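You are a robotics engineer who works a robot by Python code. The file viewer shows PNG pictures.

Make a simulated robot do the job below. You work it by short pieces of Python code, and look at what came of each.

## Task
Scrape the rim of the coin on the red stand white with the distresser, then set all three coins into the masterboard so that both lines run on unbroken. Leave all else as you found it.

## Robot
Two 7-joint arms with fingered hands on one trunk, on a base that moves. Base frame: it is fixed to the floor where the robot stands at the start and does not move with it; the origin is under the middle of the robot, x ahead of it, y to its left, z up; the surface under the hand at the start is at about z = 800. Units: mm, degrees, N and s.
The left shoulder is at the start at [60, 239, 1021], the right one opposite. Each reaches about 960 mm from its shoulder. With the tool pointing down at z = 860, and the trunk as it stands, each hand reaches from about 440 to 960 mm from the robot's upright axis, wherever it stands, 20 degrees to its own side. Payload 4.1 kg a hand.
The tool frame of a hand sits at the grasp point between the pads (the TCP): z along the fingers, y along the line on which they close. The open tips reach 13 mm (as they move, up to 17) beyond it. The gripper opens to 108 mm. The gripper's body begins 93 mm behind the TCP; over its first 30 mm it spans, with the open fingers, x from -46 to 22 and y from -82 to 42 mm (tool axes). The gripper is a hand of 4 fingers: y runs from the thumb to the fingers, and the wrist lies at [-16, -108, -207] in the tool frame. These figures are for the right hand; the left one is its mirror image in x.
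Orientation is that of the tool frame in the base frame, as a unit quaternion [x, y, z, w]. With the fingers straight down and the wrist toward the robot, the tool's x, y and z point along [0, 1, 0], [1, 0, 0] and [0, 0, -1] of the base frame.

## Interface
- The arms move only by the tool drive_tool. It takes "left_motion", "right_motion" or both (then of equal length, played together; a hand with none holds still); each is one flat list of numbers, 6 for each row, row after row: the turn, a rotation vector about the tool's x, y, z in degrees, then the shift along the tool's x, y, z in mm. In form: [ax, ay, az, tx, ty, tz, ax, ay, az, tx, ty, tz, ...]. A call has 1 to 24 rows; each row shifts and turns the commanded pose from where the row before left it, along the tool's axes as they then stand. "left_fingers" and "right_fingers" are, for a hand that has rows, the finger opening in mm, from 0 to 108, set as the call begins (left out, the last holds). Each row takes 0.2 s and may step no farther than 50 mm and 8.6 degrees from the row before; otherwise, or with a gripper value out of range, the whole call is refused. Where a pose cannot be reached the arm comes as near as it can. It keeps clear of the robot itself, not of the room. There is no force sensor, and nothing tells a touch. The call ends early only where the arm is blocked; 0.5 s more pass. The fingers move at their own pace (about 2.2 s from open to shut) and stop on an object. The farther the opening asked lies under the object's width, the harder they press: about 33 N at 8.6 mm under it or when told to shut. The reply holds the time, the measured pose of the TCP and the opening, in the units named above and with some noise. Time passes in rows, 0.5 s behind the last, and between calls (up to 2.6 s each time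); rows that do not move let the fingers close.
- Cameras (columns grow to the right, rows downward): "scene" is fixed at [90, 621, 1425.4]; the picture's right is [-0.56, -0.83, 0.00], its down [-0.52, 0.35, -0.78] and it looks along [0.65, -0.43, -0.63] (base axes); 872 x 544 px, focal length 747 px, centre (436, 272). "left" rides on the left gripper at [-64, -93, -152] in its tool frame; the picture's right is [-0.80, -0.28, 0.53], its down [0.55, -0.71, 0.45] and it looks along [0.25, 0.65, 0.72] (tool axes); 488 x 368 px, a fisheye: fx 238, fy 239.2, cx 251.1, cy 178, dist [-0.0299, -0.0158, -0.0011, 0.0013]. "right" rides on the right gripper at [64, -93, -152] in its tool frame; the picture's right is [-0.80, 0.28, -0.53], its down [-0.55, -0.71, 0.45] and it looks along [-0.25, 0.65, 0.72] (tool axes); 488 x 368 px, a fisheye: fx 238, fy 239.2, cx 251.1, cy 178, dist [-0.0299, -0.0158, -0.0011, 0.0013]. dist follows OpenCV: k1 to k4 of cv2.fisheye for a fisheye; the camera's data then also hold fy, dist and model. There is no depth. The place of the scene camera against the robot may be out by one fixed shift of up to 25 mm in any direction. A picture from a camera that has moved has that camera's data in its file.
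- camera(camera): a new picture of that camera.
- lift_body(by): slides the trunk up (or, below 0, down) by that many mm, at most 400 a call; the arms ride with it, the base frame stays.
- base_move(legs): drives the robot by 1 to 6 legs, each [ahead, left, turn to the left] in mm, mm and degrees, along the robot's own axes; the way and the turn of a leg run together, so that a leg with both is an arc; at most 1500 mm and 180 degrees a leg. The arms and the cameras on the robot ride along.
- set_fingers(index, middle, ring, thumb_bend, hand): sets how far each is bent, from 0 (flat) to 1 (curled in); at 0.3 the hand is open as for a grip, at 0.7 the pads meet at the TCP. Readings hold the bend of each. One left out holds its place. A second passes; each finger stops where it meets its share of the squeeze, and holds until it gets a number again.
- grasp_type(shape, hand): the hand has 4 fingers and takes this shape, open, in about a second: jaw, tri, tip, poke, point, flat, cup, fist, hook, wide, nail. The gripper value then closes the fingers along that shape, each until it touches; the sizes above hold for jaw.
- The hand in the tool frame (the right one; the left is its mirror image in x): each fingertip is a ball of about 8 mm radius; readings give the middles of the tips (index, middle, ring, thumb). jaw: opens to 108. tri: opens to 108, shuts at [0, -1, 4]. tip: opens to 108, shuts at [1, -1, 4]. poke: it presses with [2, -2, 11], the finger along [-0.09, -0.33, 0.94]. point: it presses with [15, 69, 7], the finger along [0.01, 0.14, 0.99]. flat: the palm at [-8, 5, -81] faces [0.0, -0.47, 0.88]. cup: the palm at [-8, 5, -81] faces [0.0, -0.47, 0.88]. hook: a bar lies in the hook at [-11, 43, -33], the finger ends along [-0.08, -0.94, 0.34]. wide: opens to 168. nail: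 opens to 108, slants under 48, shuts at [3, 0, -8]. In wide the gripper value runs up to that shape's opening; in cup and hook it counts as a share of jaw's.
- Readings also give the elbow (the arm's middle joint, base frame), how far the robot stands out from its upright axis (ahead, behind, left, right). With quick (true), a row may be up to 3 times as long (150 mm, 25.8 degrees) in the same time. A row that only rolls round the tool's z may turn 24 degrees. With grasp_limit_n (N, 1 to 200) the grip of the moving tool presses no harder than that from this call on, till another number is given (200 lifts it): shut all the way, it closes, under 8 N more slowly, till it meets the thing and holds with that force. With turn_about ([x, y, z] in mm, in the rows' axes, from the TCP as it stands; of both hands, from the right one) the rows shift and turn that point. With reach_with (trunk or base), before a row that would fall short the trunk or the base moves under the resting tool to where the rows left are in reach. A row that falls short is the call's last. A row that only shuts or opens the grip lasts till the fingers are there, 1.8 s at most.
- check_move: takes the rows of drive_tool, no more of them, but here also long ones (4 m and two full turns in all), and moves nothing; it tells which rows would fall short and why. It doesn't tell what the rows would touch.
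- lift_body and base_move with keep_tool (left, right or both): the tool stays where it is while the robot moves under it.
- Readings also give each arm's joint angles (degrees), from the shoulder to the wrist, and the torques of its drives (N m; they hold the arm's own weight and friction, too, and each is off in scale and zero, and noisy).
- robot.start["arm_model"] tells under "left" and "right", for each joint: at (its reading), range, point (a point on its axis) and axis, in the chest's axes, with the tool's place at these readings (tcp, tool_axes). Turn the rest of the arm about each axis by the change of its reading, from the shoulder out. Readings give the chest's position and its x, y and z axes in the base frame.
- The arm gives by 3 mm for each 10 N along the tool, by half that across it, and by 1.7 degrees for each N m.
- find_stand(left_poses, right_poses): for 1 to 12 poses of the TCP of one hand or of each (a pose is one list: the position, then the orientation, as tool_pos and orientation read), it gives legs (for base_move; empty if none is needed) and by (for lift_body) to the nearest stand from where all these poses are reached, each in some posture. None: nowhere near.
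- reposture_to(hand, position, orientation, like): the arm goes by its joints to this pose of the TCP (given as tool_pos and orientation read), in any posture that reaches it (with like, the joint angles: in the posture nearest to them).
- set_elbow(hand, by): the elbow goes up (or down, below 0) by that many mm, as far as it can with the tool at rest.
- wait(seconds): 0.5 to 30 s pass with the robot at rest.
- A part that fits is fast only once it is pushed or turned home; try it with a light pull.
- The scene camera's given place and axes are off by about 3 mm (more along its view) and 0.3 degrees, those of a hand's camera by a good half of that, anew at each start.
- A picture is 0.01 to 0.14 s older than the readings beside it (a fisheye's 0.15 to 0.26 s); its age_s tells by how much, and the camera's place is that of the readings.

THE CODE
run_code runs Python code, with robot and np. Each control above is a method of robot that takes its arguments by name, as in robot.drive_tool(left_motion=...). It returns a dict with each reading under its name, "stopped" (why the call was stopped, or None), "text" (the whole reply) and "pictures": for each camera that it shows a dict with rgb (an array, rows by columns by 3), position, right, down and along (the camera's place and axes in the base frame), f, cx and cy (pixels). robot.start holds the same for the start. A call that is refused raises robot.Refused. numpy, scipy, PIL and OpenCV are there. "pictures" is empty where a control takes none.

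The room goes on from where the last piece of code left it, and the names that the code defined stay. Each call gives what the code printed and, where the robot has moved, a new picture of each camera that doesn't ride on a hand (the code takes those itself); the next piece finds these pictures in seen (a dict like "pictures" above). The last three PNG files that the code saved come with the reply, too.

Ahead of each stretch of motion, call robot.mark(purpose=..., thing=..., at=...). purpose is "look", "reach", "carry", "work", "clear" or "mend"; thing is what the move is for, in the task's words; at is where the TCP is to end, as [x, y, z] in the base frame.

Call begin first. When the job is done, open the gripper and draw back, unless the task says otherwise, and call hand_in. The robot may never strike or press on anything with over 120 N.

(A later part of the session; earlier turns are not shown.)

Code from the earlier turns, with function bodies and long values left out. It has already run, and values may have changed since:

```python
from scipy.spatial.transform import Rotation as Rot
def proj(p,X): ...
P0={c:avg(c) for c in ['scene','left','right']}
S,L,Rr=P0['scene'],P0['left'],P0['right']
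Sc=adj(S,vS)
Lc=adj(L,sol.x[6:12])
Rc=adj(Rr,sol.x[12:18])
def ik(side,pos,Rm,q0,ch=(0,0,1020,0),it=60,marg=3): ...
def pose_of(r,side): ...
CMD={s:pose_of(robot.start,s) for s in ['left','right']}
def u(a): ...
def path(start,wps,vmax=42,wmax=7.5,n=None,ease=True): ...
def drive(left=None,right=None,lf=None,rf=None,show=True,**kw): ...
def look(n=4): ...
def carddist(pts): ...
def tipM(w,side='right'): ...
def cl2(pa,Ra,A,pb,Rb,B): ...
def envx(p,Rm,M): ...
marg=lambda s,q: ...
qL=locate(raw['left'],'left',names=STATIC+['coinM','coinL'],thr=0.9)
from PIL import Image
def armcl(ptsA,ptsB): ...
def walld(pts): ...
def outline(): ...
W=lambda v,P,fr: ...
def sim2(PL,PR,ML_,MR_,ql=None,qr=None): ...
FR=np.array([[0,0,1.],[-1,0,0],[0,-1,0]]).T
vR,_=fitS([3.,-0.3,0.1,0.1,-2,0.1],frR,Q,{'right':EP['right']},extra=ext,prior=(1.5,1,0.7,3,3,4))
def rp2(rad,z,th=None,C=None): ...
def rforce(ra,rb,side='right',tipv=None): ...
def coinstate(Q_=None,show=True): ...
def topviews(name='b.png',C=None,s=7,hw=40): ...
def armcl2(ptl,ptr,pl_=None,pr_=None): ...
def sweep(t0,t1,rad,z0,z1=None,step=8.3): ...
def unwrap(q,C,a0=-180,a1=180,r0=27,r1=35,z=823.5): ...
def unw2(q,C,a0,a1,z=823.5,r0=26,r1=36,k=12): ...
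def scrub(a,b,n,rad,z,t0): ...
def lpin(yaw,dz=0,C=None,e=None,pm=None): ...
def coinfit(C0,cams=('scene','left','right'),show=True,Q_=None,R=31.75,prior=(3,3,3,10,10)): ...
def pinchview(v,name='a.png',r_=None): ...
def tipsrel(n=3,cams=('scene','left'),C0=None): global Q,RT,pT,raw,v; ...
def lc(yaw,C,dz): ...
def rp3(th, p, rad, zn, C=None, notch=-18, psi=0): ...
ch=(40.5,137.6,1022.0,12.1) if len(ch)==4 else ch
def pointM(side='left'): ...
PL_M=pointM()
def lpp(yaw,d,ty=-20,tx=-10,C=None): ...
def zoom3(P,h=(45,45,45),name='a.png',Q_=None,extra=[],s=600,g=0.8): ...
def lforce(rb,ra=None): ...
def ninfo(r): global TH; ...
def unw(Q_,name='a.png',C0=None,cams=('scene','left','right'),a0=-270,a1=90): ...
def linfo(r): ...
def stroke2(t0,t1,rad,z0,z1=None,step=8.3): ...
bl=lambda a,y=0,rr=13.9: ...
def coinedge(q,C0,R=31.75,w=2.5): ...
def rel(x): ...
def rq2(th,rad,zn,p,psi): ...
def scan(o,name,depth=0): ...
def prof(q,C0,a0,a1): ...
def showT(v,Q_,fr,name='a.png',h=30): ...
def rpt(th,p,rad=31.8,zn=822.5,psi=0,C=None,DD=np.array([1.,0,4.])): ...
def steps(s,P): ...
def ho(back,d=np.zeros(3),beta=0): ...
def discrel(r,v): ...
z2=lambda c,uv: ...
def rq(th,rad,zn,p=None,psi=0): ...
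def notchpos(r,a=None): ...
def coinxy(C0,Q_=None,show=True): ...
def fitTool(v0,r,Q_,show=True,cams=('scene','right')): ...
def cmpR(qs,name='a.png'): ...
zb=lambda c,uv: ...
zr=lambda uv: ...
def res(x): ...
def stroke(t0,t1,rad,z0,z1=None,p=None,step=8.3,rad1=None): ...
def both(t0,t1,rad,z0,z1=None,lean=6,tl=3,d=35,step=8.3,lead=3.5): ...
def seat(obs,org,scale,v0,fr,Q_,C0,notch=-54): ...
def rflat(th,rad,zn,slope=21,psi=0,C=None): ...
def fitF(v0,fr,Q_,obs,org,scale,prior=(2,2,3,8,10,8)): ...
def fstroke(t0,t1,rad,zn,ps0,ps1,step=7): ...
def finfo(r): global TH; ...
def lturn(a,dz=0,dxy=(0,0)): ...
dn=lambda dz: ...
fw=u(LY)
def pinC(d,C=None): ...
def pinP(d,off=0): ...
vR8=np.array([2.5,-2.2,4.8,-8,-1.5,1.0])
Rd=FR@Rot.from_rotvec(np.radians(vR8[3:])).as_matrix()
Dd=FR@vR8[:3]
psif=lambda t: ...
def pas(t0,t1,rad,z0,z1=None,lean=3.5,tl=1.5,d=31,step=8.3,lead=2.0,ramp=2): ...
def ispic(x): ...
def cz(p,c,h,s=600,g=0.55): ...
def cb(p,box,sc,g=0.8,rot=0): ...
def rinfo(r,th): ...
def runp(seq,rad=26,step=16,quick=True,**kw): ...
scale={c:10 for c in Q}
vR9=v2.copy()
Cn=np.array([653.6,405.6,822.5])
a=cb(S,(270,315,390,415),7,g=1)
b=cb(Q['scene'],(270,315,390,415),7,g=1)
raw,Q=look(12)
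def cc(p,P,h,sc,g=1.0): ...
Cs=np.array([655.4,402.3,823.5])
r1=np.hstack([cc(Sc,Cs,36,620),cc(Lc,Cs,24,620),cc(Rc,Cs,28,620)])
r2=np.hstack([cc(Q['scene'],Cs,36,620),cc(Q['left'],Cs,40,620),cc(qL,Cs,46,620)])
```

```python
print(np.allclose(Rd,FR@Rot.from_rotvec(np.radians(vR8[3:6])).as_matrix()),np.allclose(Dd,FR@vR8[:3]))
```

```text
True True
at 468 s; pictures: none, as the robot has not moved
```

```python
def setv(v):
    global Rd,Dd,vR
    vR=np.array(v,float); Rd=FR@Rot.from_rotvec(np.radians(vR[3:6])).as_matrix(); Dd=FR@vR[:3]
setv(vR9); CC=np.array([653.8,404.8,822.5]); eR=np.array([-1.5,0,0.5])
def shiftM(M,d): S=M[1].copy(); S[:,:3]+=d; return (M[0],S)
MR9=shiftM(tipM(2),[0.5,-6,0])
L,R_=runp([(-54,-181,822.7)],rad=27)
print(steps('right',R_))
_=sim2([pinP(11)]*len(R_),R_,PL_M,MR9)
for th in (-54,-118,-181):
    P_,Rm=rq(th,31.8,822.7,psi=psif(th)); P_=P_+eR
    print(th,[ (np.hypot(*(P_+Rm@np.array(t_)-CC)[:2]).round(1),(P_+Rm@np.array(t_))[2].round(1)) for t_ in ([2.7,0.5,2.3],[0.1,-15.3,5.1])])
```

```text
(np.float64(19.8), np.float64(12.3))
0 e 0 0 m 24 24 hh 23.2 index thumb env -7.1 coinR -1.5 coinR card 171 tab 170 wall 99 arms 357
1 e 0 0 m 24 19 hh 23.0 index thumb env -7.1 coinR -1.6 coinR card 211 tab 170 wall 99 arms 344
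2 e 0 0 m 24 16 hh 22.5 index thumb env -7.1 coinR -2.0 coinR card 253 tab 170 wall 99 arms 320
3 e 0 0 m 24 16 hh 22.1 index thumb env -7.1 coinR -2.3 coinR card 290 tab 170 wall 99 arms 291
4 e 0 0 m 24 16 hh 21.6 index thumb env -7.1 coinR -2.6 coinR card 318 tab 170 wall 99 arms 255
5 e 0 0 m 24 15 hh 21.3 index thumb env -7.1 coinR -2.8 coinR card 334 tab 170 wall 99 arms 213
6 e 0 0 m 24 14 hh 21.3 index thumb env -7.1 coinR -2.5 coinR card 339 tab 170 wall 99 arms 183
7 e 0 0 m 24 13 hh 16.1 cam wrist env -7.1 coinR -2.1 coinR card 340 tab 170 wall 99 arms 159
8 e 0 0 m 24 13 hh 16.1 cam wrist env -7.1 coinR -2.1 coinR card 340 tab 170 wall 99 arms 159
-54 [(np.float64(47.3), np.float64(822.4)), (np.float64(42.0), np.float64(821.7))]
-118 [(np.float64(46.5), np.float64(822.4)), (np.float64(43.5), np.float64(821.7))]
-181 [(np.float64(45.1), np.float64(822.4)), (np.float64(44.8), np.float64(821.7))]
at 468 s; pictures: none, as the robot has not moved
```

```python
psif=lambda t:np.interp(t,[-182,-155,-78,-52],[14,4,4,-3])
L,R_=runp([(-54,-181,822.7),(-181,-54,822.2)],rad=27)
print(steps('right',R_))
ql,qr=sim2([pinP(11)]*len(R_[::2]),R_[::2],PL_M,MR9)
```

```text
(np.float64(15.9), np.float64(14.3))
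0 e 0 0 m 24 27 hh 23.7 index thumb env -7.1 coinR -1.0 coinR card 152 tab 170 wall 99 arms 363
1 e 0 0 m 24 17 hh 22.9 index thumb env -7.1 coinR -1.7 coinR card 244 tab 170 wall 99 arms 327
2 e 0 0 m 24 16 hh 21.9 index thumb env -7.1 coinR -2.3 coinR card 313 tab 170 wall 99 arms 263
3 e 0 0 m 24 15 hh 21.5 index thumb env -7.1 coinR -2.4 coinR card 339 tab 170 wall 99 arms 188
4 e 0 0 m 24 13 hh 16.4 cam wrist env -7.1 coinR -2.1 coinR card 339 tab 170 wall 99 arms 159
5 e 0 0 m 24 15 hh 21.0 index thumb env -7.1 coinR -3.1 coinR card 331 tab 170 wall 99 arms 225
6 e 0 0 m 24 15 hh 21.9 index thumb env -7.1 coinR -2.5 coinR card 281 tab 170 wall 99 arms 300
7 e 0 0 m 24 19 hh 22.9 index thumb env -7.1 coinR -1.7 coinR card 199 tab 170 wall 99 arms 348
8 e 0 0 m 24 35 hh 23.1 index thumb env -7.1 coinR -1.6 coinR card 110 tab 170 wall 99 arms 368
at 468 s; pictures: none, as the robot has not moved
```

```python
robot.mark(purpose='work',thing='rim of the coin on the red stand',at=R_[-1][0].round().tolist())
QRa=Q['right']
r=drive(L[:9],R_[:9],quick=True,show=False); rinfo(r,-181); print(r['right_fingertips'],r['right_tool_pos'],r['right_joint torques'])
r=drive(L[9:],R_[9:],quick=True); rinfo(r,-54)
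raw,Q=look(4); print(coinxy(CC)); 
p,Rm=pose_of(r,'right'); frR=(p,Rm@FR)
showT(vR,Q,frR,'a.png'); zoom3(CC,(45,55,55),'b.png')
```

```text
th -181 rad err 3.2 tan -1.5 z 0.4
[[2.4, 2.1, 3.3], [-8.5, -1.8, -62.6], [-27.8, -4.4, -70.2], [0.3, -13.8, 2.9]] [608.0, 399.3, 823.8] [28.11, 9.79, 1.01, -5.68, -0.33, -0.17, 0.04]
t 472.6 stopped None chest [38.4, 136.8, 1017.9]
left [633.  470.5 806.4] err [ 4.4 -1.  20.8] rot [-4.4 -2.4  0.7] w 0.0 tips [[-16.4, 67.6, -0.8], [10.6, -6.5, -59.5], [27.8, -10.9, -66.5], [-11.2, 34.4, -29.0]] bend [0.28, 0.99, 1.0, 0.99] 
   q [79.7, 67.9, -81.3, 91.8, 143.5, -45.4, -51.5] tau [4.45, 0.71, -4.26, 1.98, -3.52, -2.9, -0.59]
right [685.2 370.6 824.4] err [-2.1 -2.3  2. ] rot [-0.1  0.   0.3] w 1.4 tips [[2.4, 2.1, 3.3], [-8.5, -1.8, -62.6], [-27.8, -4.4, -70.2], [-0.3, -15.7, 1.7]] bend [0.72, 1.0, 1.0, 0.66] 
   q [102.9, 33.0, -104.2, 73.5, -75.8, 36.3, -115.5] tau [33.37, 3.13, 7.72, -1.19, 1.56, -2.46, 0.27]
th -54 rad err 1.5 tan -1.8 z 1.5
scene [653.4 405.8] {'navy': [-143.6, 27.0, 61.1, 85.0, 90.6], 'orange': [-69.4, 7.3, 42.6, 78.9]}
left [654.5 406.4] {'navy': [-143.0, -35.6, 16.6, 50.1], 'orange': [-61.0, 52.9]}
right [653.8 406.5] {'navy': [-143.7, 19.2], 'orange': [-71.1, 45.4]}
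[653.8 406.4 822.5]
at 473 s; pictures: scene, a.png, b.png
```

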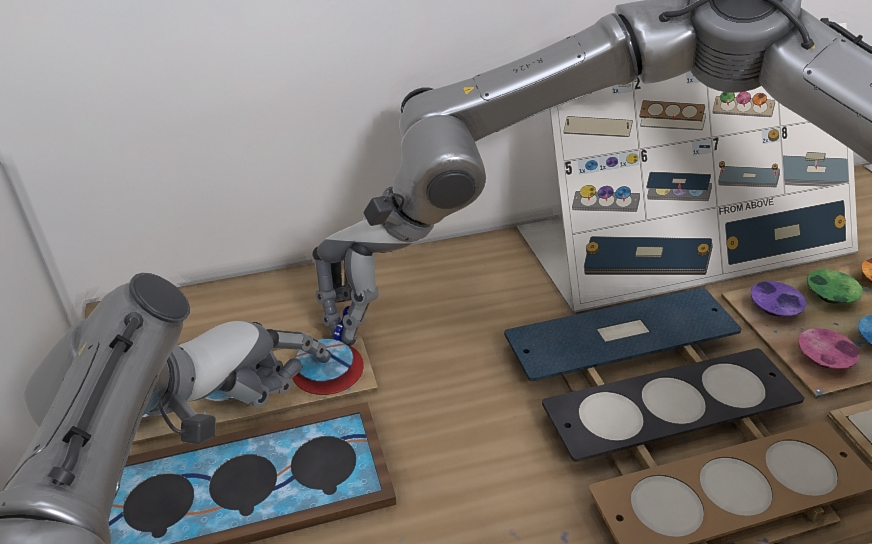

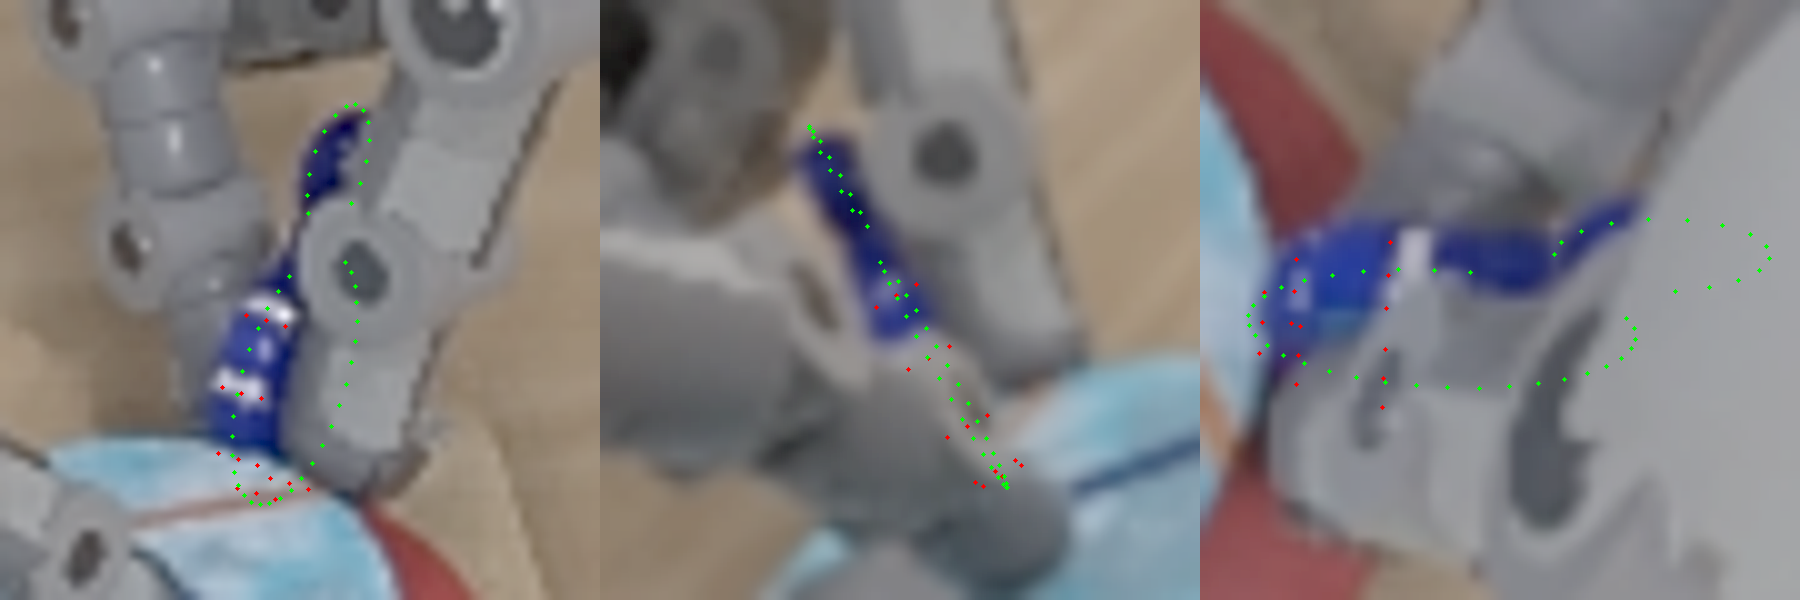

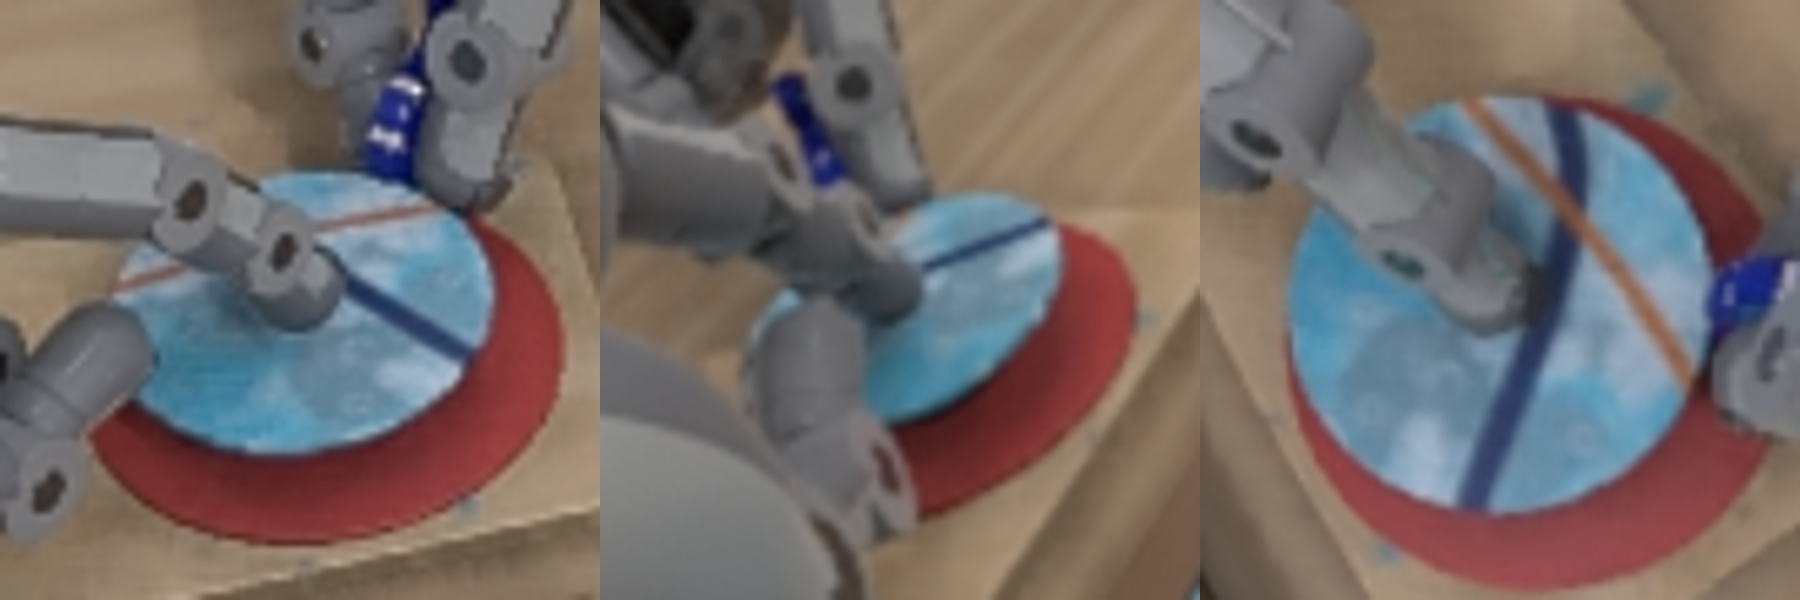

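```python
Cn=np.array([653.8,406.4,822.5])
for i in (0,3):
    w_=p+Rm@np.array(r['right_fingertips'][i]); print(w_.round(1),np.linalg.norm((w_-Cn)[:2]).round(1),np.degrees(np.arctan2(*(w_-Cn)[[1,0]])).round(1))
Pc=W(vR,np.array([[-8,0,0.]]),frR)[0]
org={c:proj(Q[c],Pc)[0].astype(int)-30 for c in Q}
obs={'scene':[(bl(-126),(272,308)),(bl(-90),(240,387)),(np.array([-31,-2,0.]),(345,125))],
     'left':[(bl(-126),(292,295)),(np.array([-31,-2,0.]),(222,150))],
     'right':[(bl(-126,-2.8),(217,232)),(bl(-126,0),(212,265)),(bl(-90,0),(98,292))]}
v=fitF(vR,frR,Q,obs,org,scale,prior=(3,3,3,10,10,10))
print('notches',W(v,np.array([bl(a,0,15) for a in (-18,-54,-90)]),frR).round(1))
Dw=W(v,np.zeros((1,3)),frR)[0]; print('disc',Dw.round(1),np.linalg.norm((Dw-Cn)[:2]).round(1),np.degrees(np.arctan2(*(Dw-Cn)[[1,0]])).round(1))
axw=frR[1]@Rot.from_rotvec(np.radians(v[3:6])).as_matrix()[:,2]; print('axis',axw.round(2),np.degrees(np.arctan2(axw[1],axw[0])))
ring=np.array([Cn+[0,0,1]+31.8*u(a) for a in range(0,360,4)])
ex=[(W(v,np.array([bl(a,y) for a in (18,-18,-54,-90,-126) for y in (-2.5,0,2.5)]),frR),(255,0,0)),(W(v,outline(),frR),(0,255,0)),(ring,(255,255,0))]
zoom3(Cn+38*u(-60),(22,22,22),extra=ex,name='a.png',g=0.6)
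zoom3(Cn+38*u(-60),(22,22,22),name='b.png',g=0.6)
```

```text
[685.7 374.5 822. ] 45.1 -45.0
[670.1 366.2 825.6] 43.3 -67.9
[  2.1   0.1   6.4 -16.7  -2.8 -15.3  -0.    0.4   0.5  -0.    0.   -0. ] [1.4 1.1 1.9 6.9 4.1 2.3] rms 0.68
notches [[671.1 379.9 816.1]
 [670.5 381.9 825.1]
 [673.  379.  833.6]]
disc [678.6 369.3 823.6] 44.6 -56.2
axis [-0.8 -0.6  0.1] -146.7094825121147
at 473 s; pictures: a.png, b.png
```

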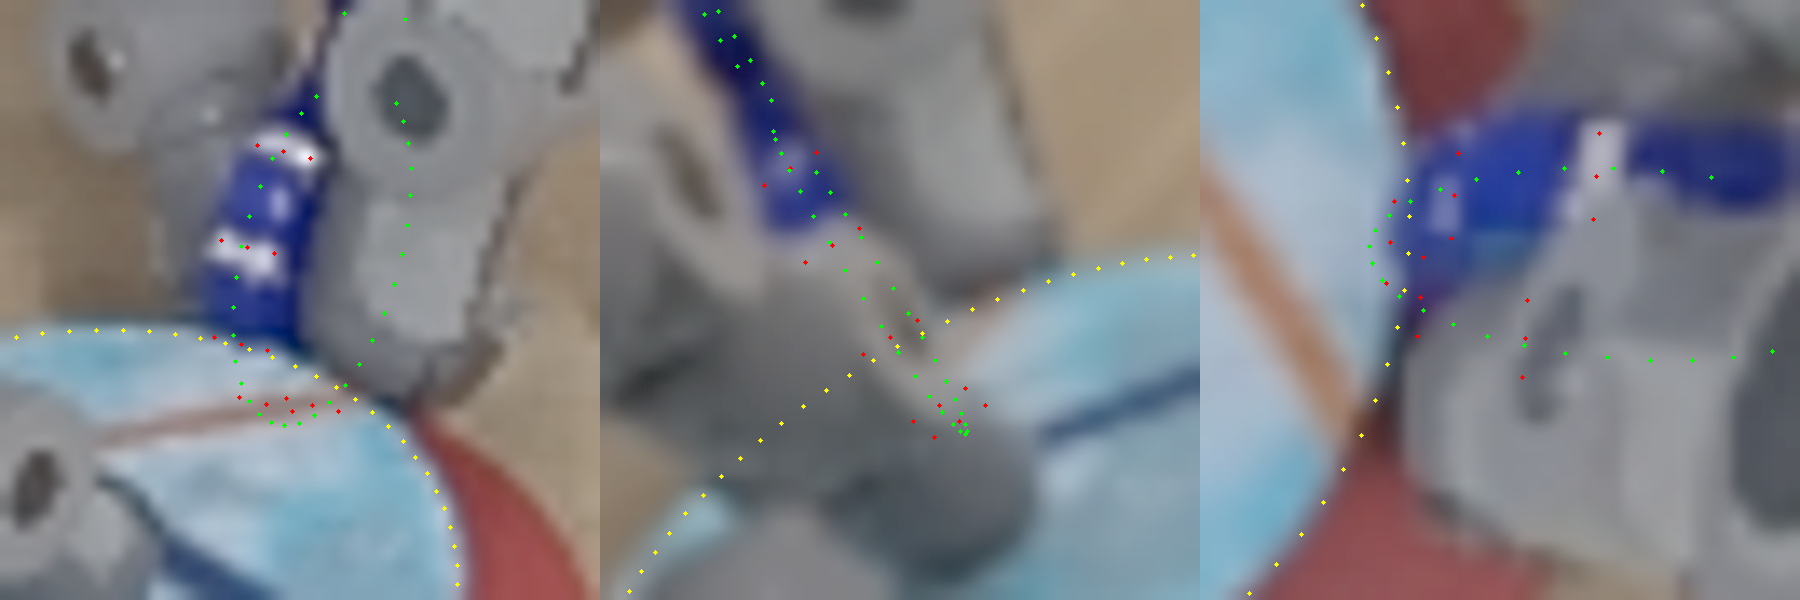

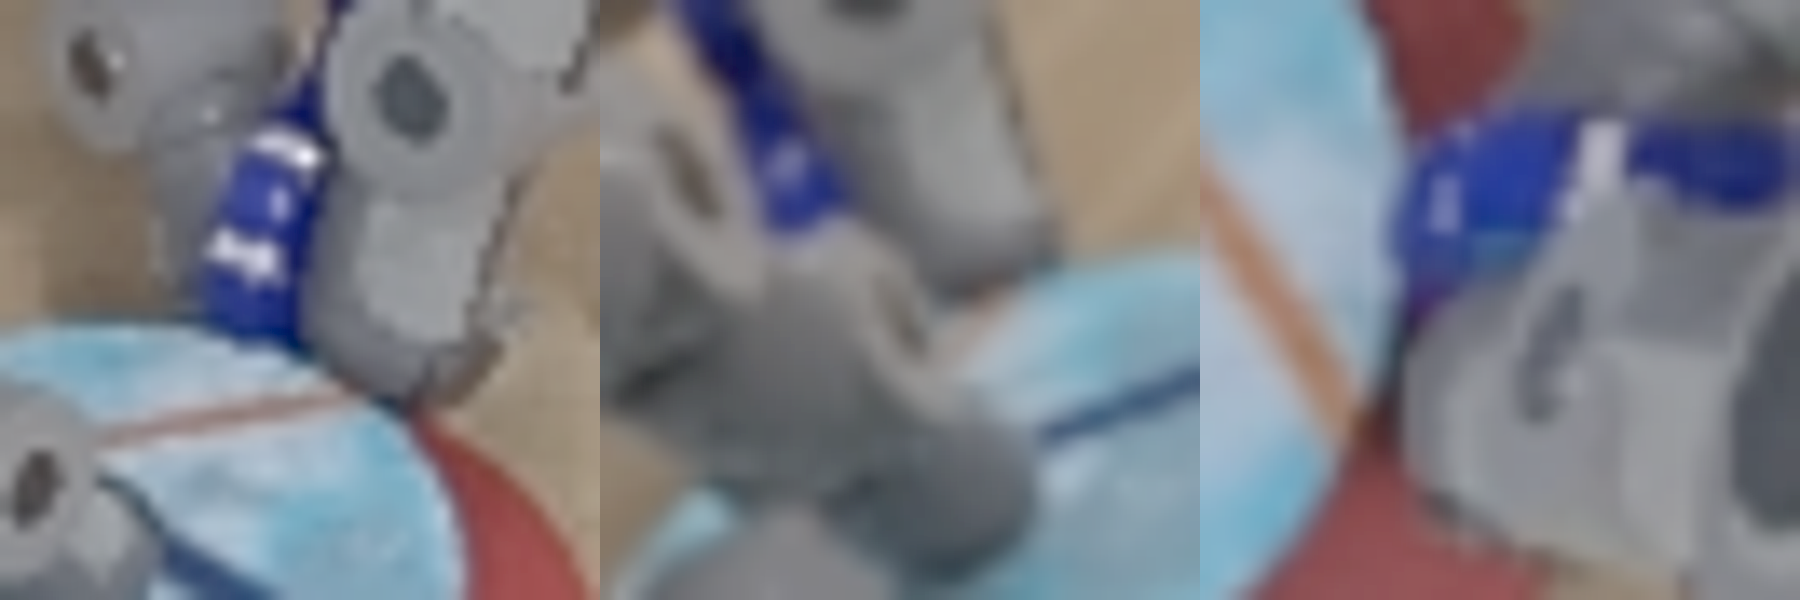

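```python
setv(v); CC=np.array([653.8,406.0,822.5]); eR=np.array([-1.5,0,1.6]); PP=52
psif=lambda t:np.interp(t,[-182,-155,-78,-52],[12,3,3,1])
seq=[(-54,-112,824.8)]+[(-112,-64,824.8),(-64,-112,824.8)]*5+[(-112,-64,824.8)]
L,R_=runp(seq,rad=26.8,step=16.1)
print(len(L),steps('right',R_),R_[0][0].round(1),CMD['right'][0].round(1))
_=sim2([pinP(11)]*3,[R_[0],R_[3],R_[-1]],PL_M,MR9)
```

```text
49 (np.float64(16.0), np.float64(16.3)) [675.9 366.8 824. ] [687.3 372.9 822.4]
0 e 0 0 m 24 33 hh 22.6 index thumb env -7.1 coinR -0.9 coinR card 155 tab 170 wall 99 arms 356
1 e 0 0 m 24 28 hh 21.4 index thumb env -7.1 coinR -2.0 coinR card 259 tab 170 wall 99 arms 293
2 e 0 0 m 24 33 hh 22.3 index thumb env -7.1 coinR -1.3 coinR card 144 tab 170 wall 99 arms 358
at 473 s; pictures: none, as the robot has not moved
```

```python
robot.mark(purpose='work',thing='rim of the coin on the red stand',at=R_[24][0].round().tolist())
def after(r,th,n=4):
    global raw,Q,p,Rm,frR,Cn
    rinfo(r,th); raw,Q=look(n); Cn=coinxy(CC); print(Cn.round(1))
    p,Rm=pose_of(r,'right'); frR=(p,Rm@FR)
    showT(vR,Q,frR,'a.png'); zoom3(CC,(45,55,55),'b.png')
r=drive(L[:24],R_[:24],quick=True); after(r,-64)
```

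```text
t 478.0 stopped None chest [37.0, 136.3, 1018.5]
left [631.5 469.9 806.2] err [ 3.5 -1.6 20.6] rot [-4.7 -2.5  0.6] w 0.0 tips [[-15.1, 68.3, -0.6], [10.6, -6.5, -59.5], [27.8, -10.9, -66.5], [-11.2, 34.4, -29.0]] bend [0.27, 0.99, 1.0, 0.99] 
   q [79.3, 68.0, -80.8, 92.1, 143.1, -45.4, -51.3] tau [5.35, 0.16, -4.84, 2.36, -3.7, -3.08, -0.52]
right [679.6 371.3 824.9] err [-2.8  1.1  0.9] rot [-0.   0.1  0.2] w 1.4 tips [[3.1, 3.2, 3.3], [-8.5, -1.8, -62.6], [-27.8, -4.4, -70.2], [0.3, -12.9, 2.6]] bend [0.71, 1.0, 1.0, 0.66] 
   q [110.5, 30.7, -112.3, 78.4, -84.8, 33.0, -97.0] tau [34.38, 4.29, 6.75, -2.71, 1.17, -2.5, 0.14]
th -64 rad err -1.5 tan -0.7 z -0.7
scene [653.7 407.7] {'navy': [-140.4, 11.1, 27.4, 58.1, 91.4], 'orange': [-65.9, 7.7, 45.9, 81.2]}
left [653.3 406.8] {'navy': [-138.7, -31.5, 22.6, 52.1], 'orange': [-62.7, -25.1, 52.0, 96.8]}
right [655.  408.5] {'navy': [-140.8, 21.6, 64.5], 'orange': [-67.4, 48.0, 63.1]}
[653.7 407.7 822.5]
at 478 s; pictures: scene, a.png, b.png
```

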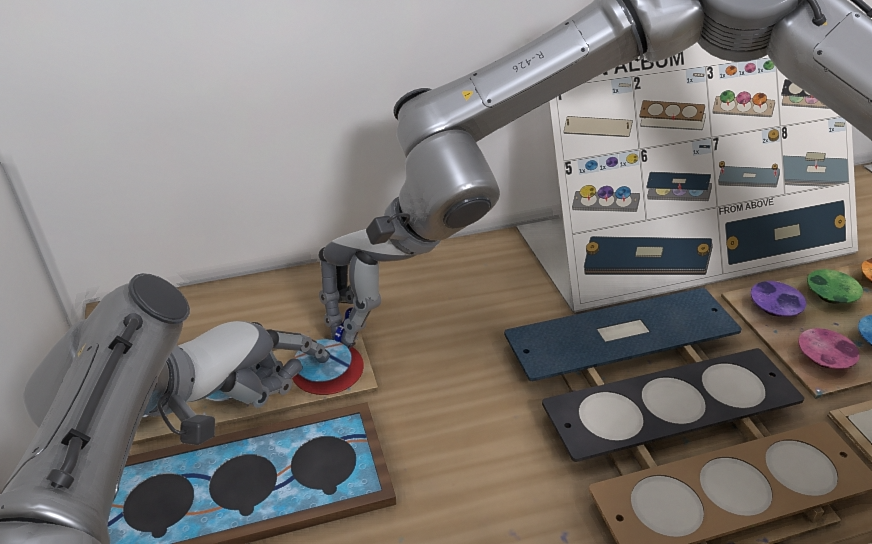

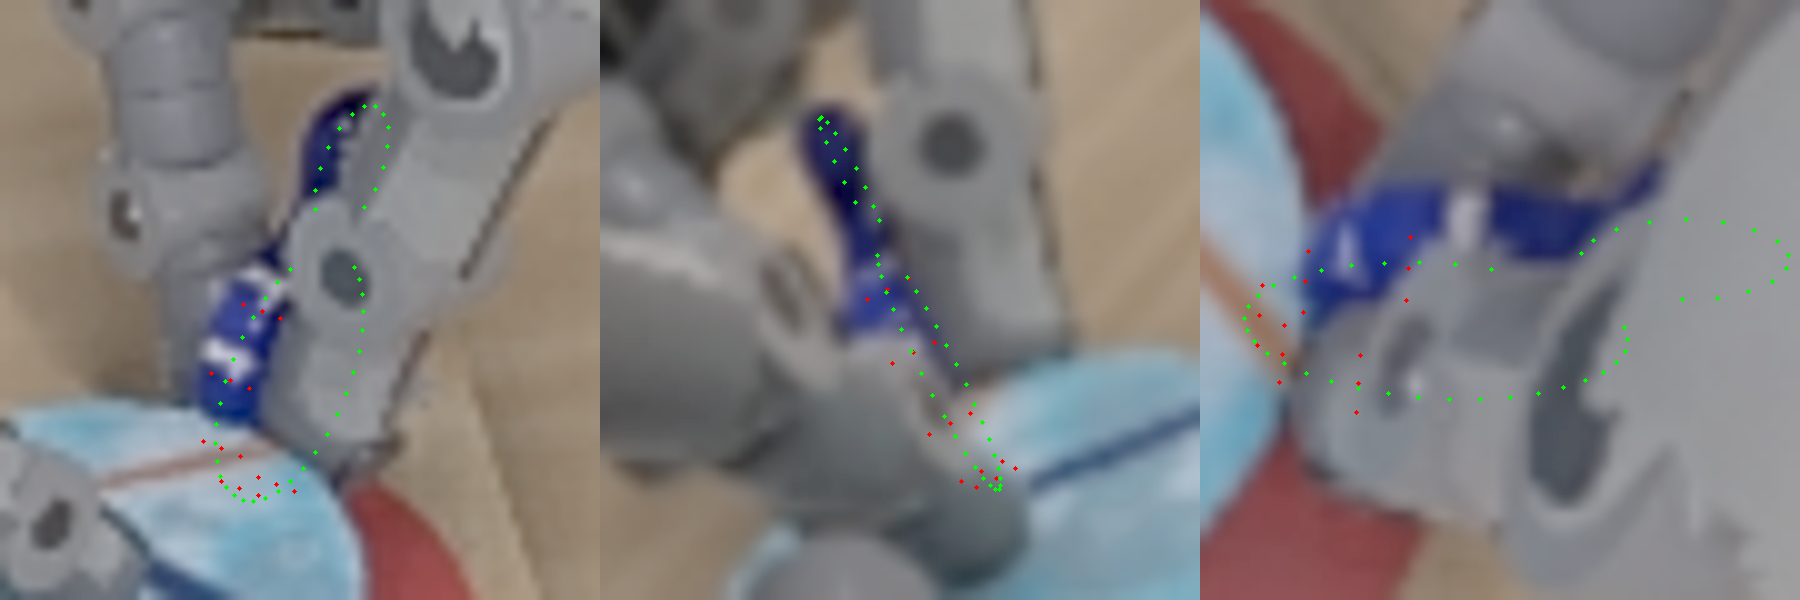

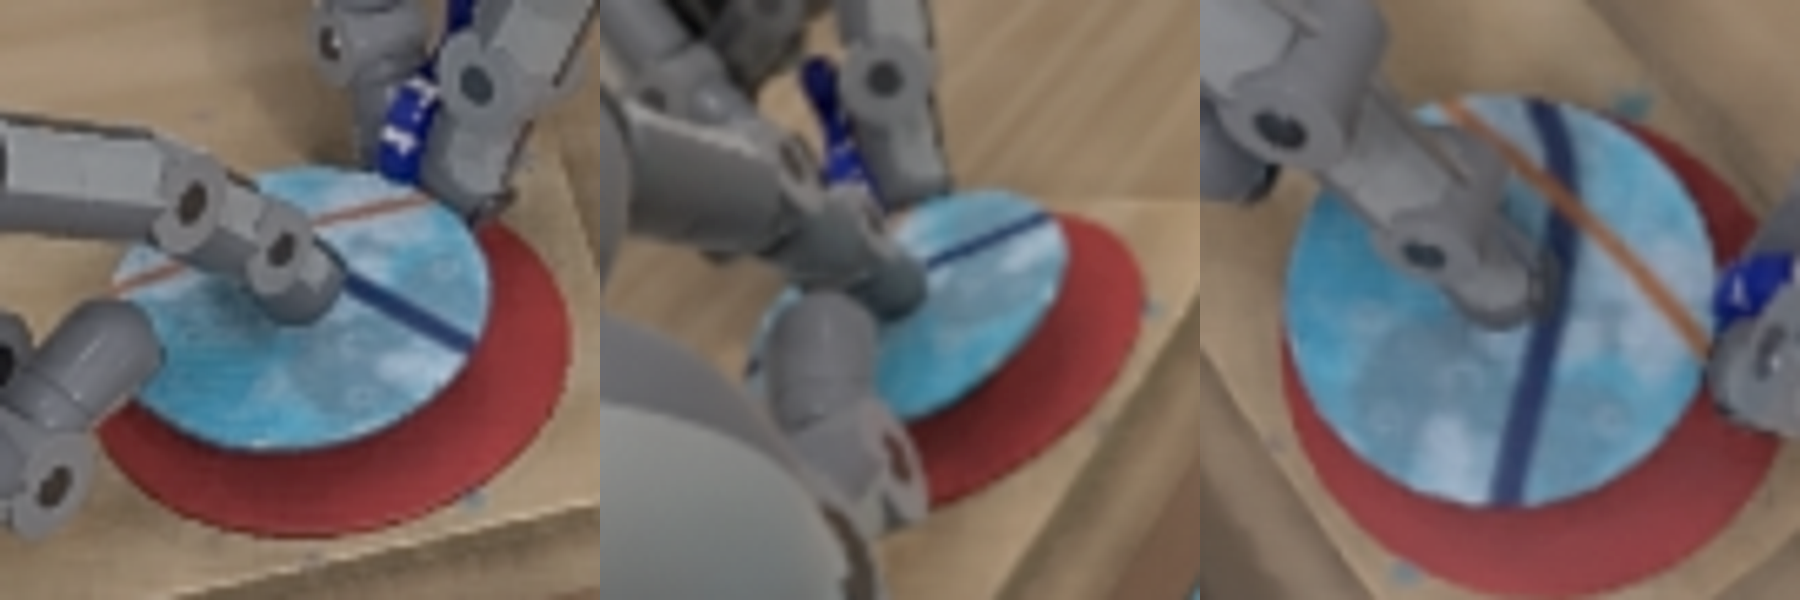

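```python
Pc=W(vR,np.array([[-8,0,0.]]),frR)[0]
org={c:proj(Q[c],Pc)[0].astype(int)-30 for c in Q}
obs={'scene':[(bl(-126),(255,283)),(bl(-90),(228,357)),(np.array([-31,-2,0.]),(358,108))],
     'left':[(bl(-126),(272,278)),(np.array([-31,-2,0.]),(228,120))],
     'right':[(bl(-126,-2.8),(268,192)),(bl(-126,0),(263,225)),(bl(-90,0),(145,252))]}
v=fitF(vR,frR,Q,obs,org,scale,prior=(3,4,3,10,10,10))
print('notches',W(v,np.array([bl(a,0,15) for a in (-18,-54,-90)]),frR).round(1))
Dw=W(v,np.zeros((1,3)),frR)[0]; print('disc',Dw.round(1),np.linalg.norm((Dw-Cn)[:2]).round(1),np.degrees(np.arctan2(*(Dw-Cn)[[1,0]])).round(1))
axw=frR[1]@Rot.from_rotvec(np.radians(v[3:6])).as_matrix()[:,2]; print('axis',axw.round(2),np.degrees(np.arctan2(axw[1],axw[0])))
for i in (0,3):
    w_=p+Rm@np.array(r['right_fingertips'][i]); print(w_.round(1),np.linalg.norm((w_-Cn)[:2]).round(1),np.degrees(np.arctan2(*(w_-Cn)[[1,0]])).round(1), 'in disc frame',((np.array(r['right_fingertips'][i])-FR@v[:3])@(FR@Rot.from_rotvec(np.radians(v[3:6])).as_matrix())).round(1))
showT(v,Q,frR,'a.png'); vR10=v.copy()
print('hand axes',Rm.round(2))
```

```text
[  0.9   1.7   4.3 -10.4  -6.3 -19.1   0.1   0.9   1.8  -0.8   0.2  -0.3] [1.7 1.2 2.3 8.1 5.1 2.6] rms 0.84
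notches [[669.5 380.7 816.5]
 [669.5 382.8 825.5]
 [671.9 379.7 833.9]]
disc [675.6 369.2 823.9] 44.3 -60.4
axis [-0.9 -0.4  0.1] -155.53651146534844
[681.6 375.9 822.7] 42.3 -48.7 in disc frame [ 2.7 -2.4 -8.4]
[666.6 369.7 824. ] 40.0 -71.3 in disc frame [ 3.4 -2.6  7.9]
hand axes [[-0.2  1.  -0.2]
 [ 0.9  0.2  0.3]
 [ 0.4 -0.1 -0.9]]
at 478 s; pictures: a.png
```

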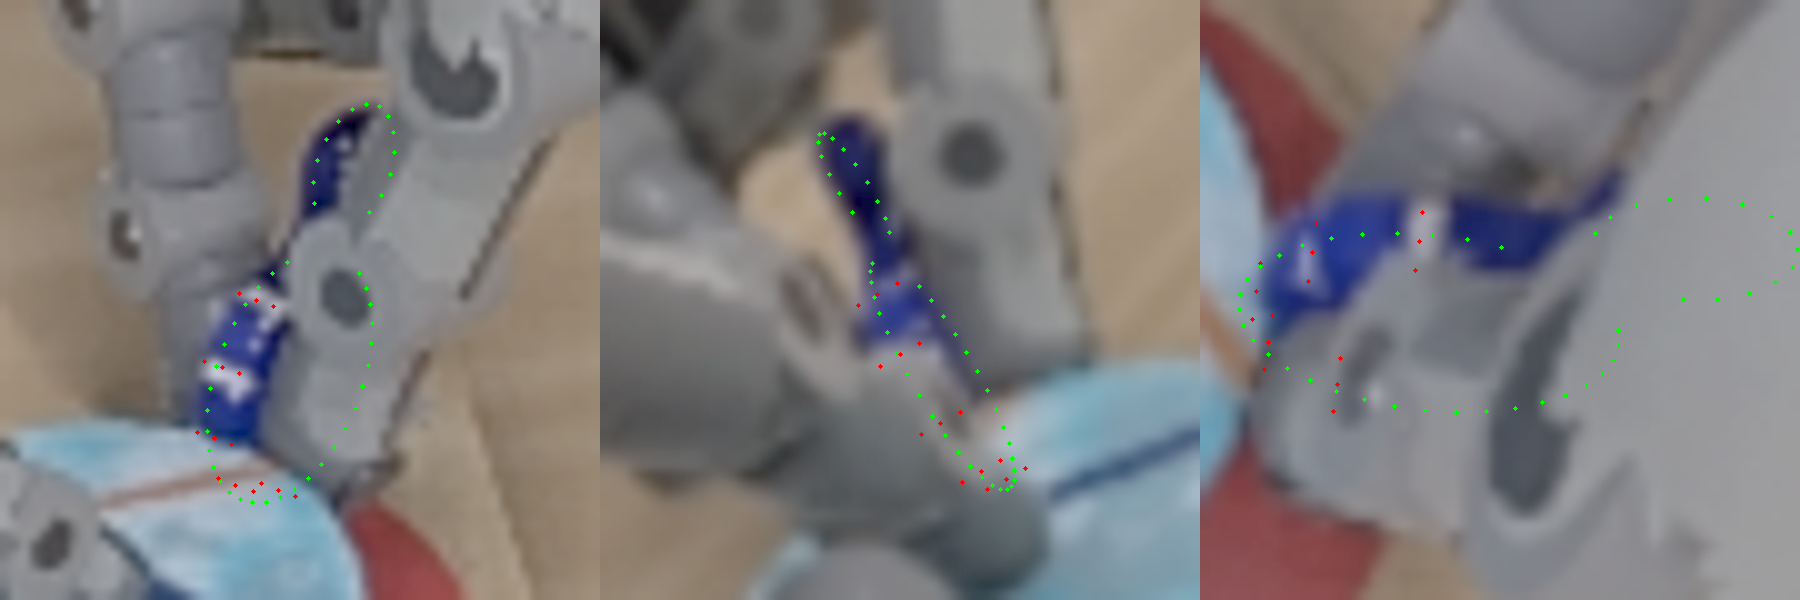

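```python
setv(vR10); MR9=shiftM(tipM(2),[1,-5,0])
qr0=np.array(r['right_joint angles']); ql0=np.array(r['left_joint angles'])
PLp=pose_of(r,'left'); ql,el,ptl=ik('left',*PLp,ql0,ch)
def evalR(P_,Rm,q):
    q,e,ptr=ik('right',P_,Rm,q,ch); c=cl2(*PLp,PL_M,P_,Rm,MR9); en=envx(P_,Rm,MR9)
    return q,'e %d m %d hh %s %s %s env %s %s card %d wall %d arms %d'%(e,marg('right',q),c[0],c[1],c[2],en[0],en[1],carddist(ptr),walld(ptr),armcl(ptl,ptr))
qstart=np.array([115.1,-2.3,-107.2,56.4,-85.3,97.3,3.3])
for notch,pp in ((90,90),(126,126),(126,116),(90,100)):
    print('notch',notch,pp)
    for ths in ([20,35,50,65,80],[5,-10,-25,-40,-55]):
        q=qstart.copy()
        for th in ths:
            P_,Rm=rp3(th,pp,31.8,824,notch=notch,psi=0); q,s=evalR(P_,Rm,q); print('  ',th,s,q.round())
```

```text
notch 90 90
   20 e 83 m 3 hh 8.8 curl thumb env 5.0 plank card 257 wall 226 arms 176 [ 105.  -12. -144.    5.  -43.  109.  -67.]
   35 e 70 m 3 hh -26.6 wrist wrist env 5.0 plank card 277 wall 214 arms 148 [ 106.  -15. -144.    5.  -50.  105.  -79.]
   50 e 53 m 3 hh -59.5 wrist wrist env 3.4 coinM card 292 wall 205 arms 128 [ 107.  -18. -144.    5.  -54.  100.  -90.]
   65 e 31 m 3 hh -64.1 wrist wrist env 5.0 plank card 303 wall 198 arms 116 [ 108.  -20. -144.    5.  -57.   95. -100.]
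   80 e 14 m 3 hh -53.7 wrist cam env 5.0 plank card 306 wall 197 arms 117 [ 108.  -20. -144.    5.  -56.   90. -112.]
   5 e 89 m 3 hh 25.7 index curl env 5.0 plank card 232 wall 242 arms 210 [ 103.   -9. -144.    5.  -35.  112.  -54.]
   -10 e 89 m 3 hh 29.5 index curl env 6.2 plank card 207 wall 262 arms 249 [ 103.   -4. -144.   11.  -24.  112.  -38.]
   -25 e 82 m 3 hh 32.3 index curl env -6.6 back card 177 wall 283 arms 287 [ 102.   -1. -144.   14.  -13.  112.  -23.]
   -40 e 67 m 3 hh 33.4 index index env -20.4 back card 149 wall 304 arms 321 [ 100.    2. -144.   15.   -3.  112.   -8.]
   -55 e 47 m 3 hh 33.6 index index env -29.3 back card 125 wall 321 arms 350 [  97.    3. -144.   14.    6.  112.    5.]
notch 126 126
   20 e 11 m 3 hh -18.0 wrist wrist env 8.2 plank card 285 wall 209 arms 135 [ 105.  -16. -130.    5.  -66.  101.  -45.]
   35 e 0 m 11 hh -16.0 curl thumb env 8.2 plank card 294 wall 215 arms 135 [ 111.  -12. -128.   20.  -66.   91.  -49.]
   50 e 0 m 17 hh -22.1 index thumb env 8.2 plank card 303 wall 243 arms 160 [ 117.   -6. -126.   39.  -69.   78.  -50.]
   65 e 0 m 22 hh -17.6 index thumb env 8.2 plank card 304 wall 273 arms 188 [ 121.   -1. -125.   52.  -74.   66.  -54.]
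   80 e 0 m 23 hh -10.3 index curl env 8.2 plank card 299 wall 305 arms 219 [ 122.    3. -124.   61.  -79.   55.  -59.]
   5 e 27 m 3 hh -15.6 wrist wrist env 8.6 plank card 273 wall 215 arms 147 [ 105.  -15. -144.    5.  -48.  105.  -35.]
   -10 e 40 m 3 hh -0.2 index curl env 9.3 plank card 260 wall 222 arms 164 [ 104.  -14. -144.    5.  -43.  109.  -23.]
   -25 e 50 m 3 hh 2.3 index curl env 8.7 plank card 244 wall 231 arms 185 [ 103.  -11. -144.    5.  -37.  112.   -9.]
   -40 e 57 m 3 hh 4.4 index curl env 8.2 plank card 225 wall 243 arms 210 [ 101.   -9. -144.    5.  -28.  112.    5.]
   -55 e 61 m 3 hh 5.7 index curl env 8.2 plank card 214 wall 265 arms 243 [ 108.   -2. -144.   25.  -15.  106.   23.]
notch 126 116
   20 e 30 m 3 hh -18.0 wrist wrist env 4.8 plank card 274 wall 214 arms 147 [ 105.  -15. -144.    5.  -48.  102.  -52.]
   35 e 13 m 3 hh -20.8 wrist wrist env 4.8 plank card 284 wall 208 arms 135 [ 106.  -17. -144.    5.  -51.   98.  -64.]
   50 e 0 m 5 hh -21.2 curl thumb env 4.8 plank card 304 wall 211 arms 133 [ 112.  -14. -142.   18.  -52.   87.  -69.]
   65 e 0 m 9 hh -25.6 index thumb env 4.8 plank card 326 wall 240 arms 157 [ 121.   -9. -138.   39.  -55.   71.  -70.]
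   80 e 0 m 12 hh -12.1 index curl env 4.8 plank card 333 wall 271 arms 186 [ 125.   -4. -135.   52.  -60.   58.  -74.]
   5 e 43 m 3 hh 0.5 wrist wrist env 4.9 plank card 261 wall 222 arms 165 [ 105.  -13. -144.    5.  -44.  107.  -41.]
   -10 e 52 m 3 hh 6.4 index curl env 6.3 plank card 246 wall 232 arms 187 [ 103.  -11. -144.    5.  -38.  111.  -28.]
   -25 e 57 m 3 hh 9.0 index curl env 5.6 plank card 226 wall 244 arms 212 [ 102.   -9. -144.    5.  -30.  112.  -14.]
   -40 e 57 m 3 hh 11.3 index curl env 5.2 plank card 208 wall 258 arms 241 [ 103.   -5. -144.   11.  -20.  112.    2.]
   -55 e 51 m 3 hh 12.4 index curl env 5.0 plank card 186 wall 273 arms 269 [ 101.   -3. -144.   12.  -11.  112.   17.]
notch 90 100
   20 e 62 m 3 hh 0.3 wrist wrist env 8.5 plank card 264 wall 222 arms 168 [ 105.  -13. -144.    5.  -45.  107.  -62.]
   35 e 48 m 3 hh -29.4 wrist wrist env 8.5 plank card 280 wall 212 arms 146 [ 106.  -16. -144.    5.  -50.  102.  -74.]
   50 e 30 m 3 hh -42.0 wrist wrist env 7.6 coinM card 292 wall 205 arms 131 [ 107.  -18. -144.    5.  -53.   98.  -85.]
   65 e 9 m 3 hh -42.5 wrist cam env 8.5 plank card 301 wall 199 arms 121 [ 108.  -19. -144.    5.  -55.   93.  -95.]
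   80 e 0 m 8 hh -39.4 wrist cam env 8.5 plank card 332 wall 216 arms 133 [ 119.  -13. -139.   29.  -56.   78.  -95.]
   5 e 71 m 3 hh 18.7 index curl env 8.5 plank card 246 wall 234 arms 195 [ 104.  -11. -144.    5.  -38.  112.  -49.]
   -10 e 74 m 3 hh 22.6 index curl env 9.5 coinR card 221 wall 250 arms 226 [ 102.   -8. -144.    5.  -30.  112.  -36.]
   -25 e 77 m 3 hh 25.2 index curl env 9.5 coinR card 205 wall 275 arms 264 [ 108.    0. -144.   25.  -16.  105.  -17.]
   -40 e 67 m 3 hh 27.3 index curl env 1.2 back card 177 wall 291 arms 295 [ 106.    2. -144.   25.   -7.  104.   -3.]
   -55 e 52 m 3 hh 28.5 index curl env -2.9 back card 154 wall 307 arms 322 [ 104.    4. -144.   25.    2.  104.   11.]
at 478 s; pictures: none, as the robot has not moved
```

```python
PP=52; CC=np.array([653.8,407.5,822.5])
Rw_=rq(-95,105,850)
Rr=[rq(-66,36,825,psi=0)]+path(rq(-66,36,825),Rw_) if False else None
linfo(r)
print(evalR(*Rw_,qr0)[1])
```

```text
   ball [654.  407.1 827.2] F [ -1.5  -4.1 -34.6] bend 0.27 tcp [631.5 469.9 806.2]
e 0 m 23 hh 98.6 index thumb env 38.7 table card 228 wall 483 arms 401
at 478 s; pictures: none, as the robot has not moved
```

```python
robot.mark(purpose='clear',thing='distresser, off the rim of the coin on the red stand',at=Rw_[0].round().tolist())
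c0=CMD['right']; w1=(c0[0]+9*u(-62)+[0,0,0.5],c0[1])
Rr=[w1]+path(w1,[Rw_],vmax=30); print(steps('right',Rr))
Ll=[CMD['left']]*2+[pinP(d,0.5*fw) for d in (29,26,23,20,18)]
r=drive(Ll,Rr); linfo(r)
raw,Q=look(3); Cn=coinxy(CC); print(Cn); zoom3(CC,(45,55,55),'b.png')
```

```text
(np.float64(7.1), np.float64(20.7))
t 479.9 stopped None chest [39.1, 136.9, 1018.0]
left [633.2 467.8 811.8] err [ 3.1 -3.5 13.2] rot [-3.1 -1.7  0.4] w 103.6 tips [[-13.3, 65.5, 0.5], [10.6, -6.5, -59.5], [27.8, -10.9, -66.5], [-11.2, 34.4, -29.0]] bend [0.29, 0.99, 1.0, 0.99] 
   q [82.1, 67.6, -83.3, 92.1, 142.8, -45.7, -49.9] tau [10.81, 4.81, 0.43, -0.32, -2.79, -2.02, -0.33]
right [646.1 289.2 850.8] err [-3.2  1.2  1.5] rot [ 0.2 -0.3 -0.1] w 1.6 tips [[3.1, 3.2, 3.3], [-8.5, -1.8, -62.6], [-27.8, -4.4, -70.2], [0.3, -12.9, 2.6]] bend [0.71, 1.0, 1.0, 0.66] 
   q [127.9, 28.6, -122.8, 98.4, -100.7, 48.8, -43.0] tau [26.64, 6.29, 3.54, -4.46, -0.2, 0.38, -0.05]
   ball [655.8 407.2 828.8] F [ -1.6   1.  -22.6] bend 0.29 tcp [633.2 467.8 811.8]
scene [653.5 407.5] {'navy': [-140.4, 20.8, 43.0, 80.3], 'orange': [-65.7, 1.0, 62.2]}
left [653.3 406.7] {'navy': [-140.6, -37.4, 1.2], 'orange': [-67.0]}
right [654.7 407.6] {'navy': [-142.1, 20.3], 'orange': [-67.9]}
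[653.5 407.5 822.5]
at 480 s; pictures: scene, b.png
```

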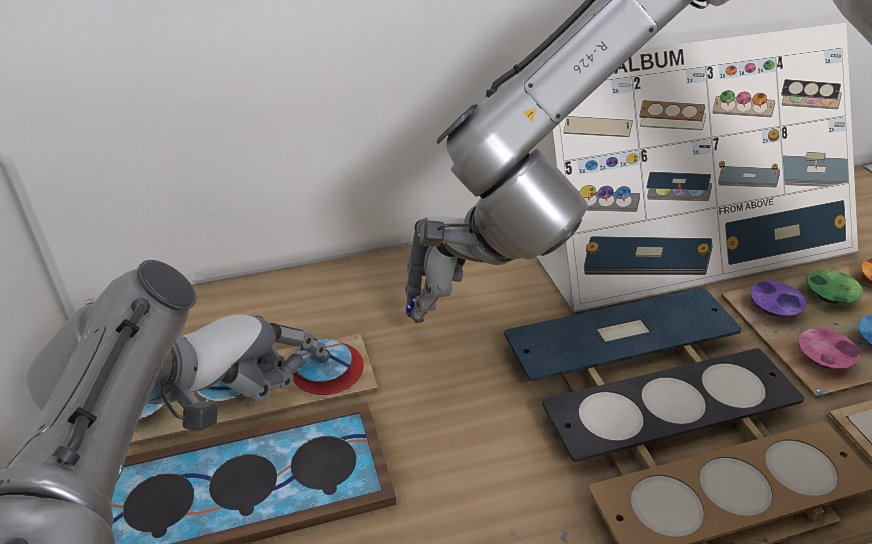

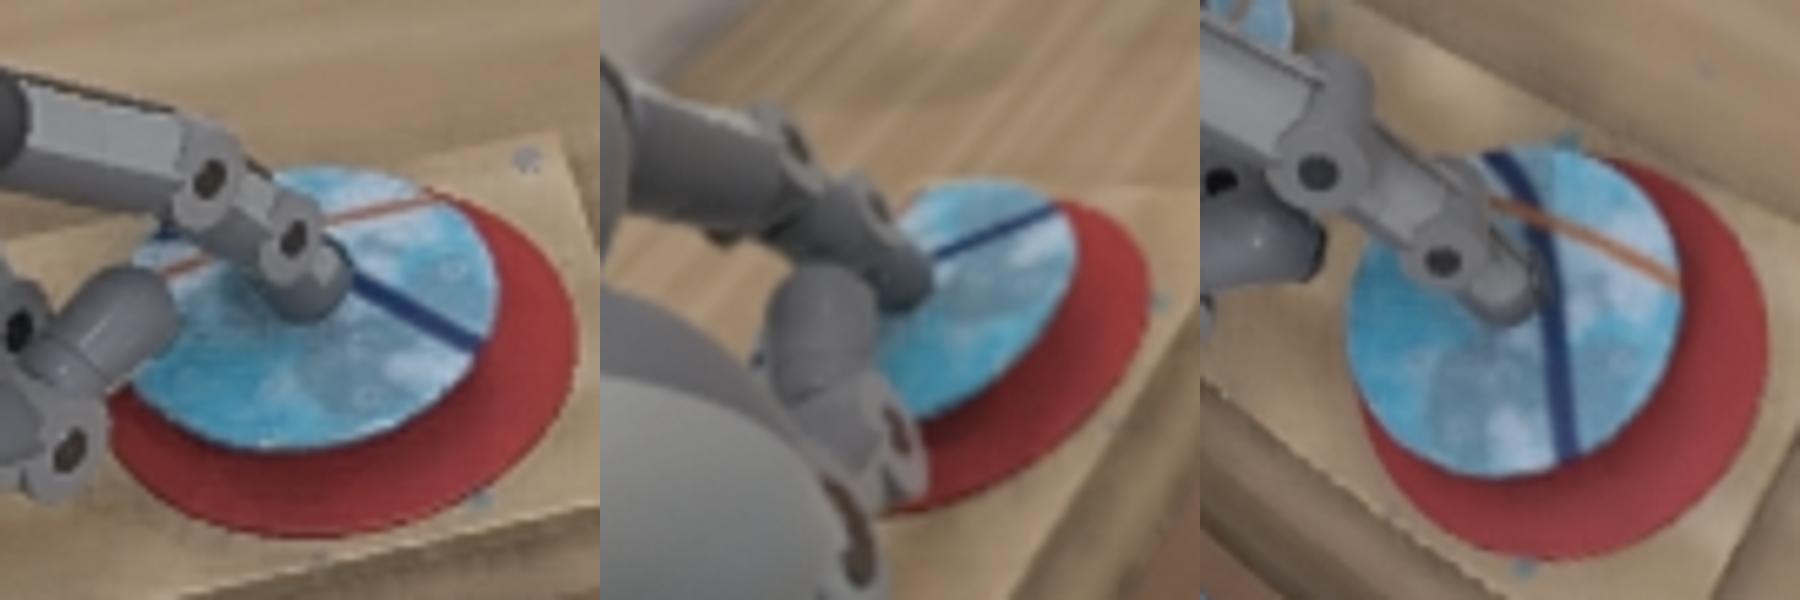

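```python
Ll=[pinP(d,0.5*fw) for d in (17,15,13,11,9,7,5,3,1,-2,-6,-12,-20)]
robot.mark(purpose='clear',thing='coin on the red stand',at=Ll[-1][0].round().tolist())
r=drive(left=Ll,grasp_limit_n=1); linfo(r)
raw,Q=look(3); Cn=coinxy(CC); print(Cn); zoom3(CC,(45,55,55),'b.png')
```

```text
t 483.0 stopped None chest [40.5, 137.7, 1017.2]
left [632.  471.1 837.6] err [0.9 1.6 1. ] rot [-0.3 -0.1  0. ] w 0.1 tips [[-15.1, 67.0, 0.3], [10.6, -6.5, -59.5], [27.8, -10.9, -66.5], [-11.2, 34.4, -29.0]] bend [0.28, 0.99, 1.0, 0.99] 
   q [85.9, 68.4, -84.2, 93.4, 140.1, -48.2, -44.7] tau [23.29, 7.19, 12.69, -1.79, 0.09, 0.24, 0.14]
   ball [653.8 407.5 851.8] F [-0.5 -0.5 -0.1] bend 0.28 tcp [632.  471.1 837.6]
scene [654.8 407.4] {'navy': [-165.4, -91.2, -10.9, 40.7], 'orange': [-83.8]}
left [649.  414.7] {'navy': [-143.7, 10.3, 47.1], 'orange': [-67.9, 29.2]}
right [654.  405.6] {'navy': [-65.4], 'orange': [-63.6]}
[654.  407.4 822.5]
at 483 s; pictures: scene, b.png
```

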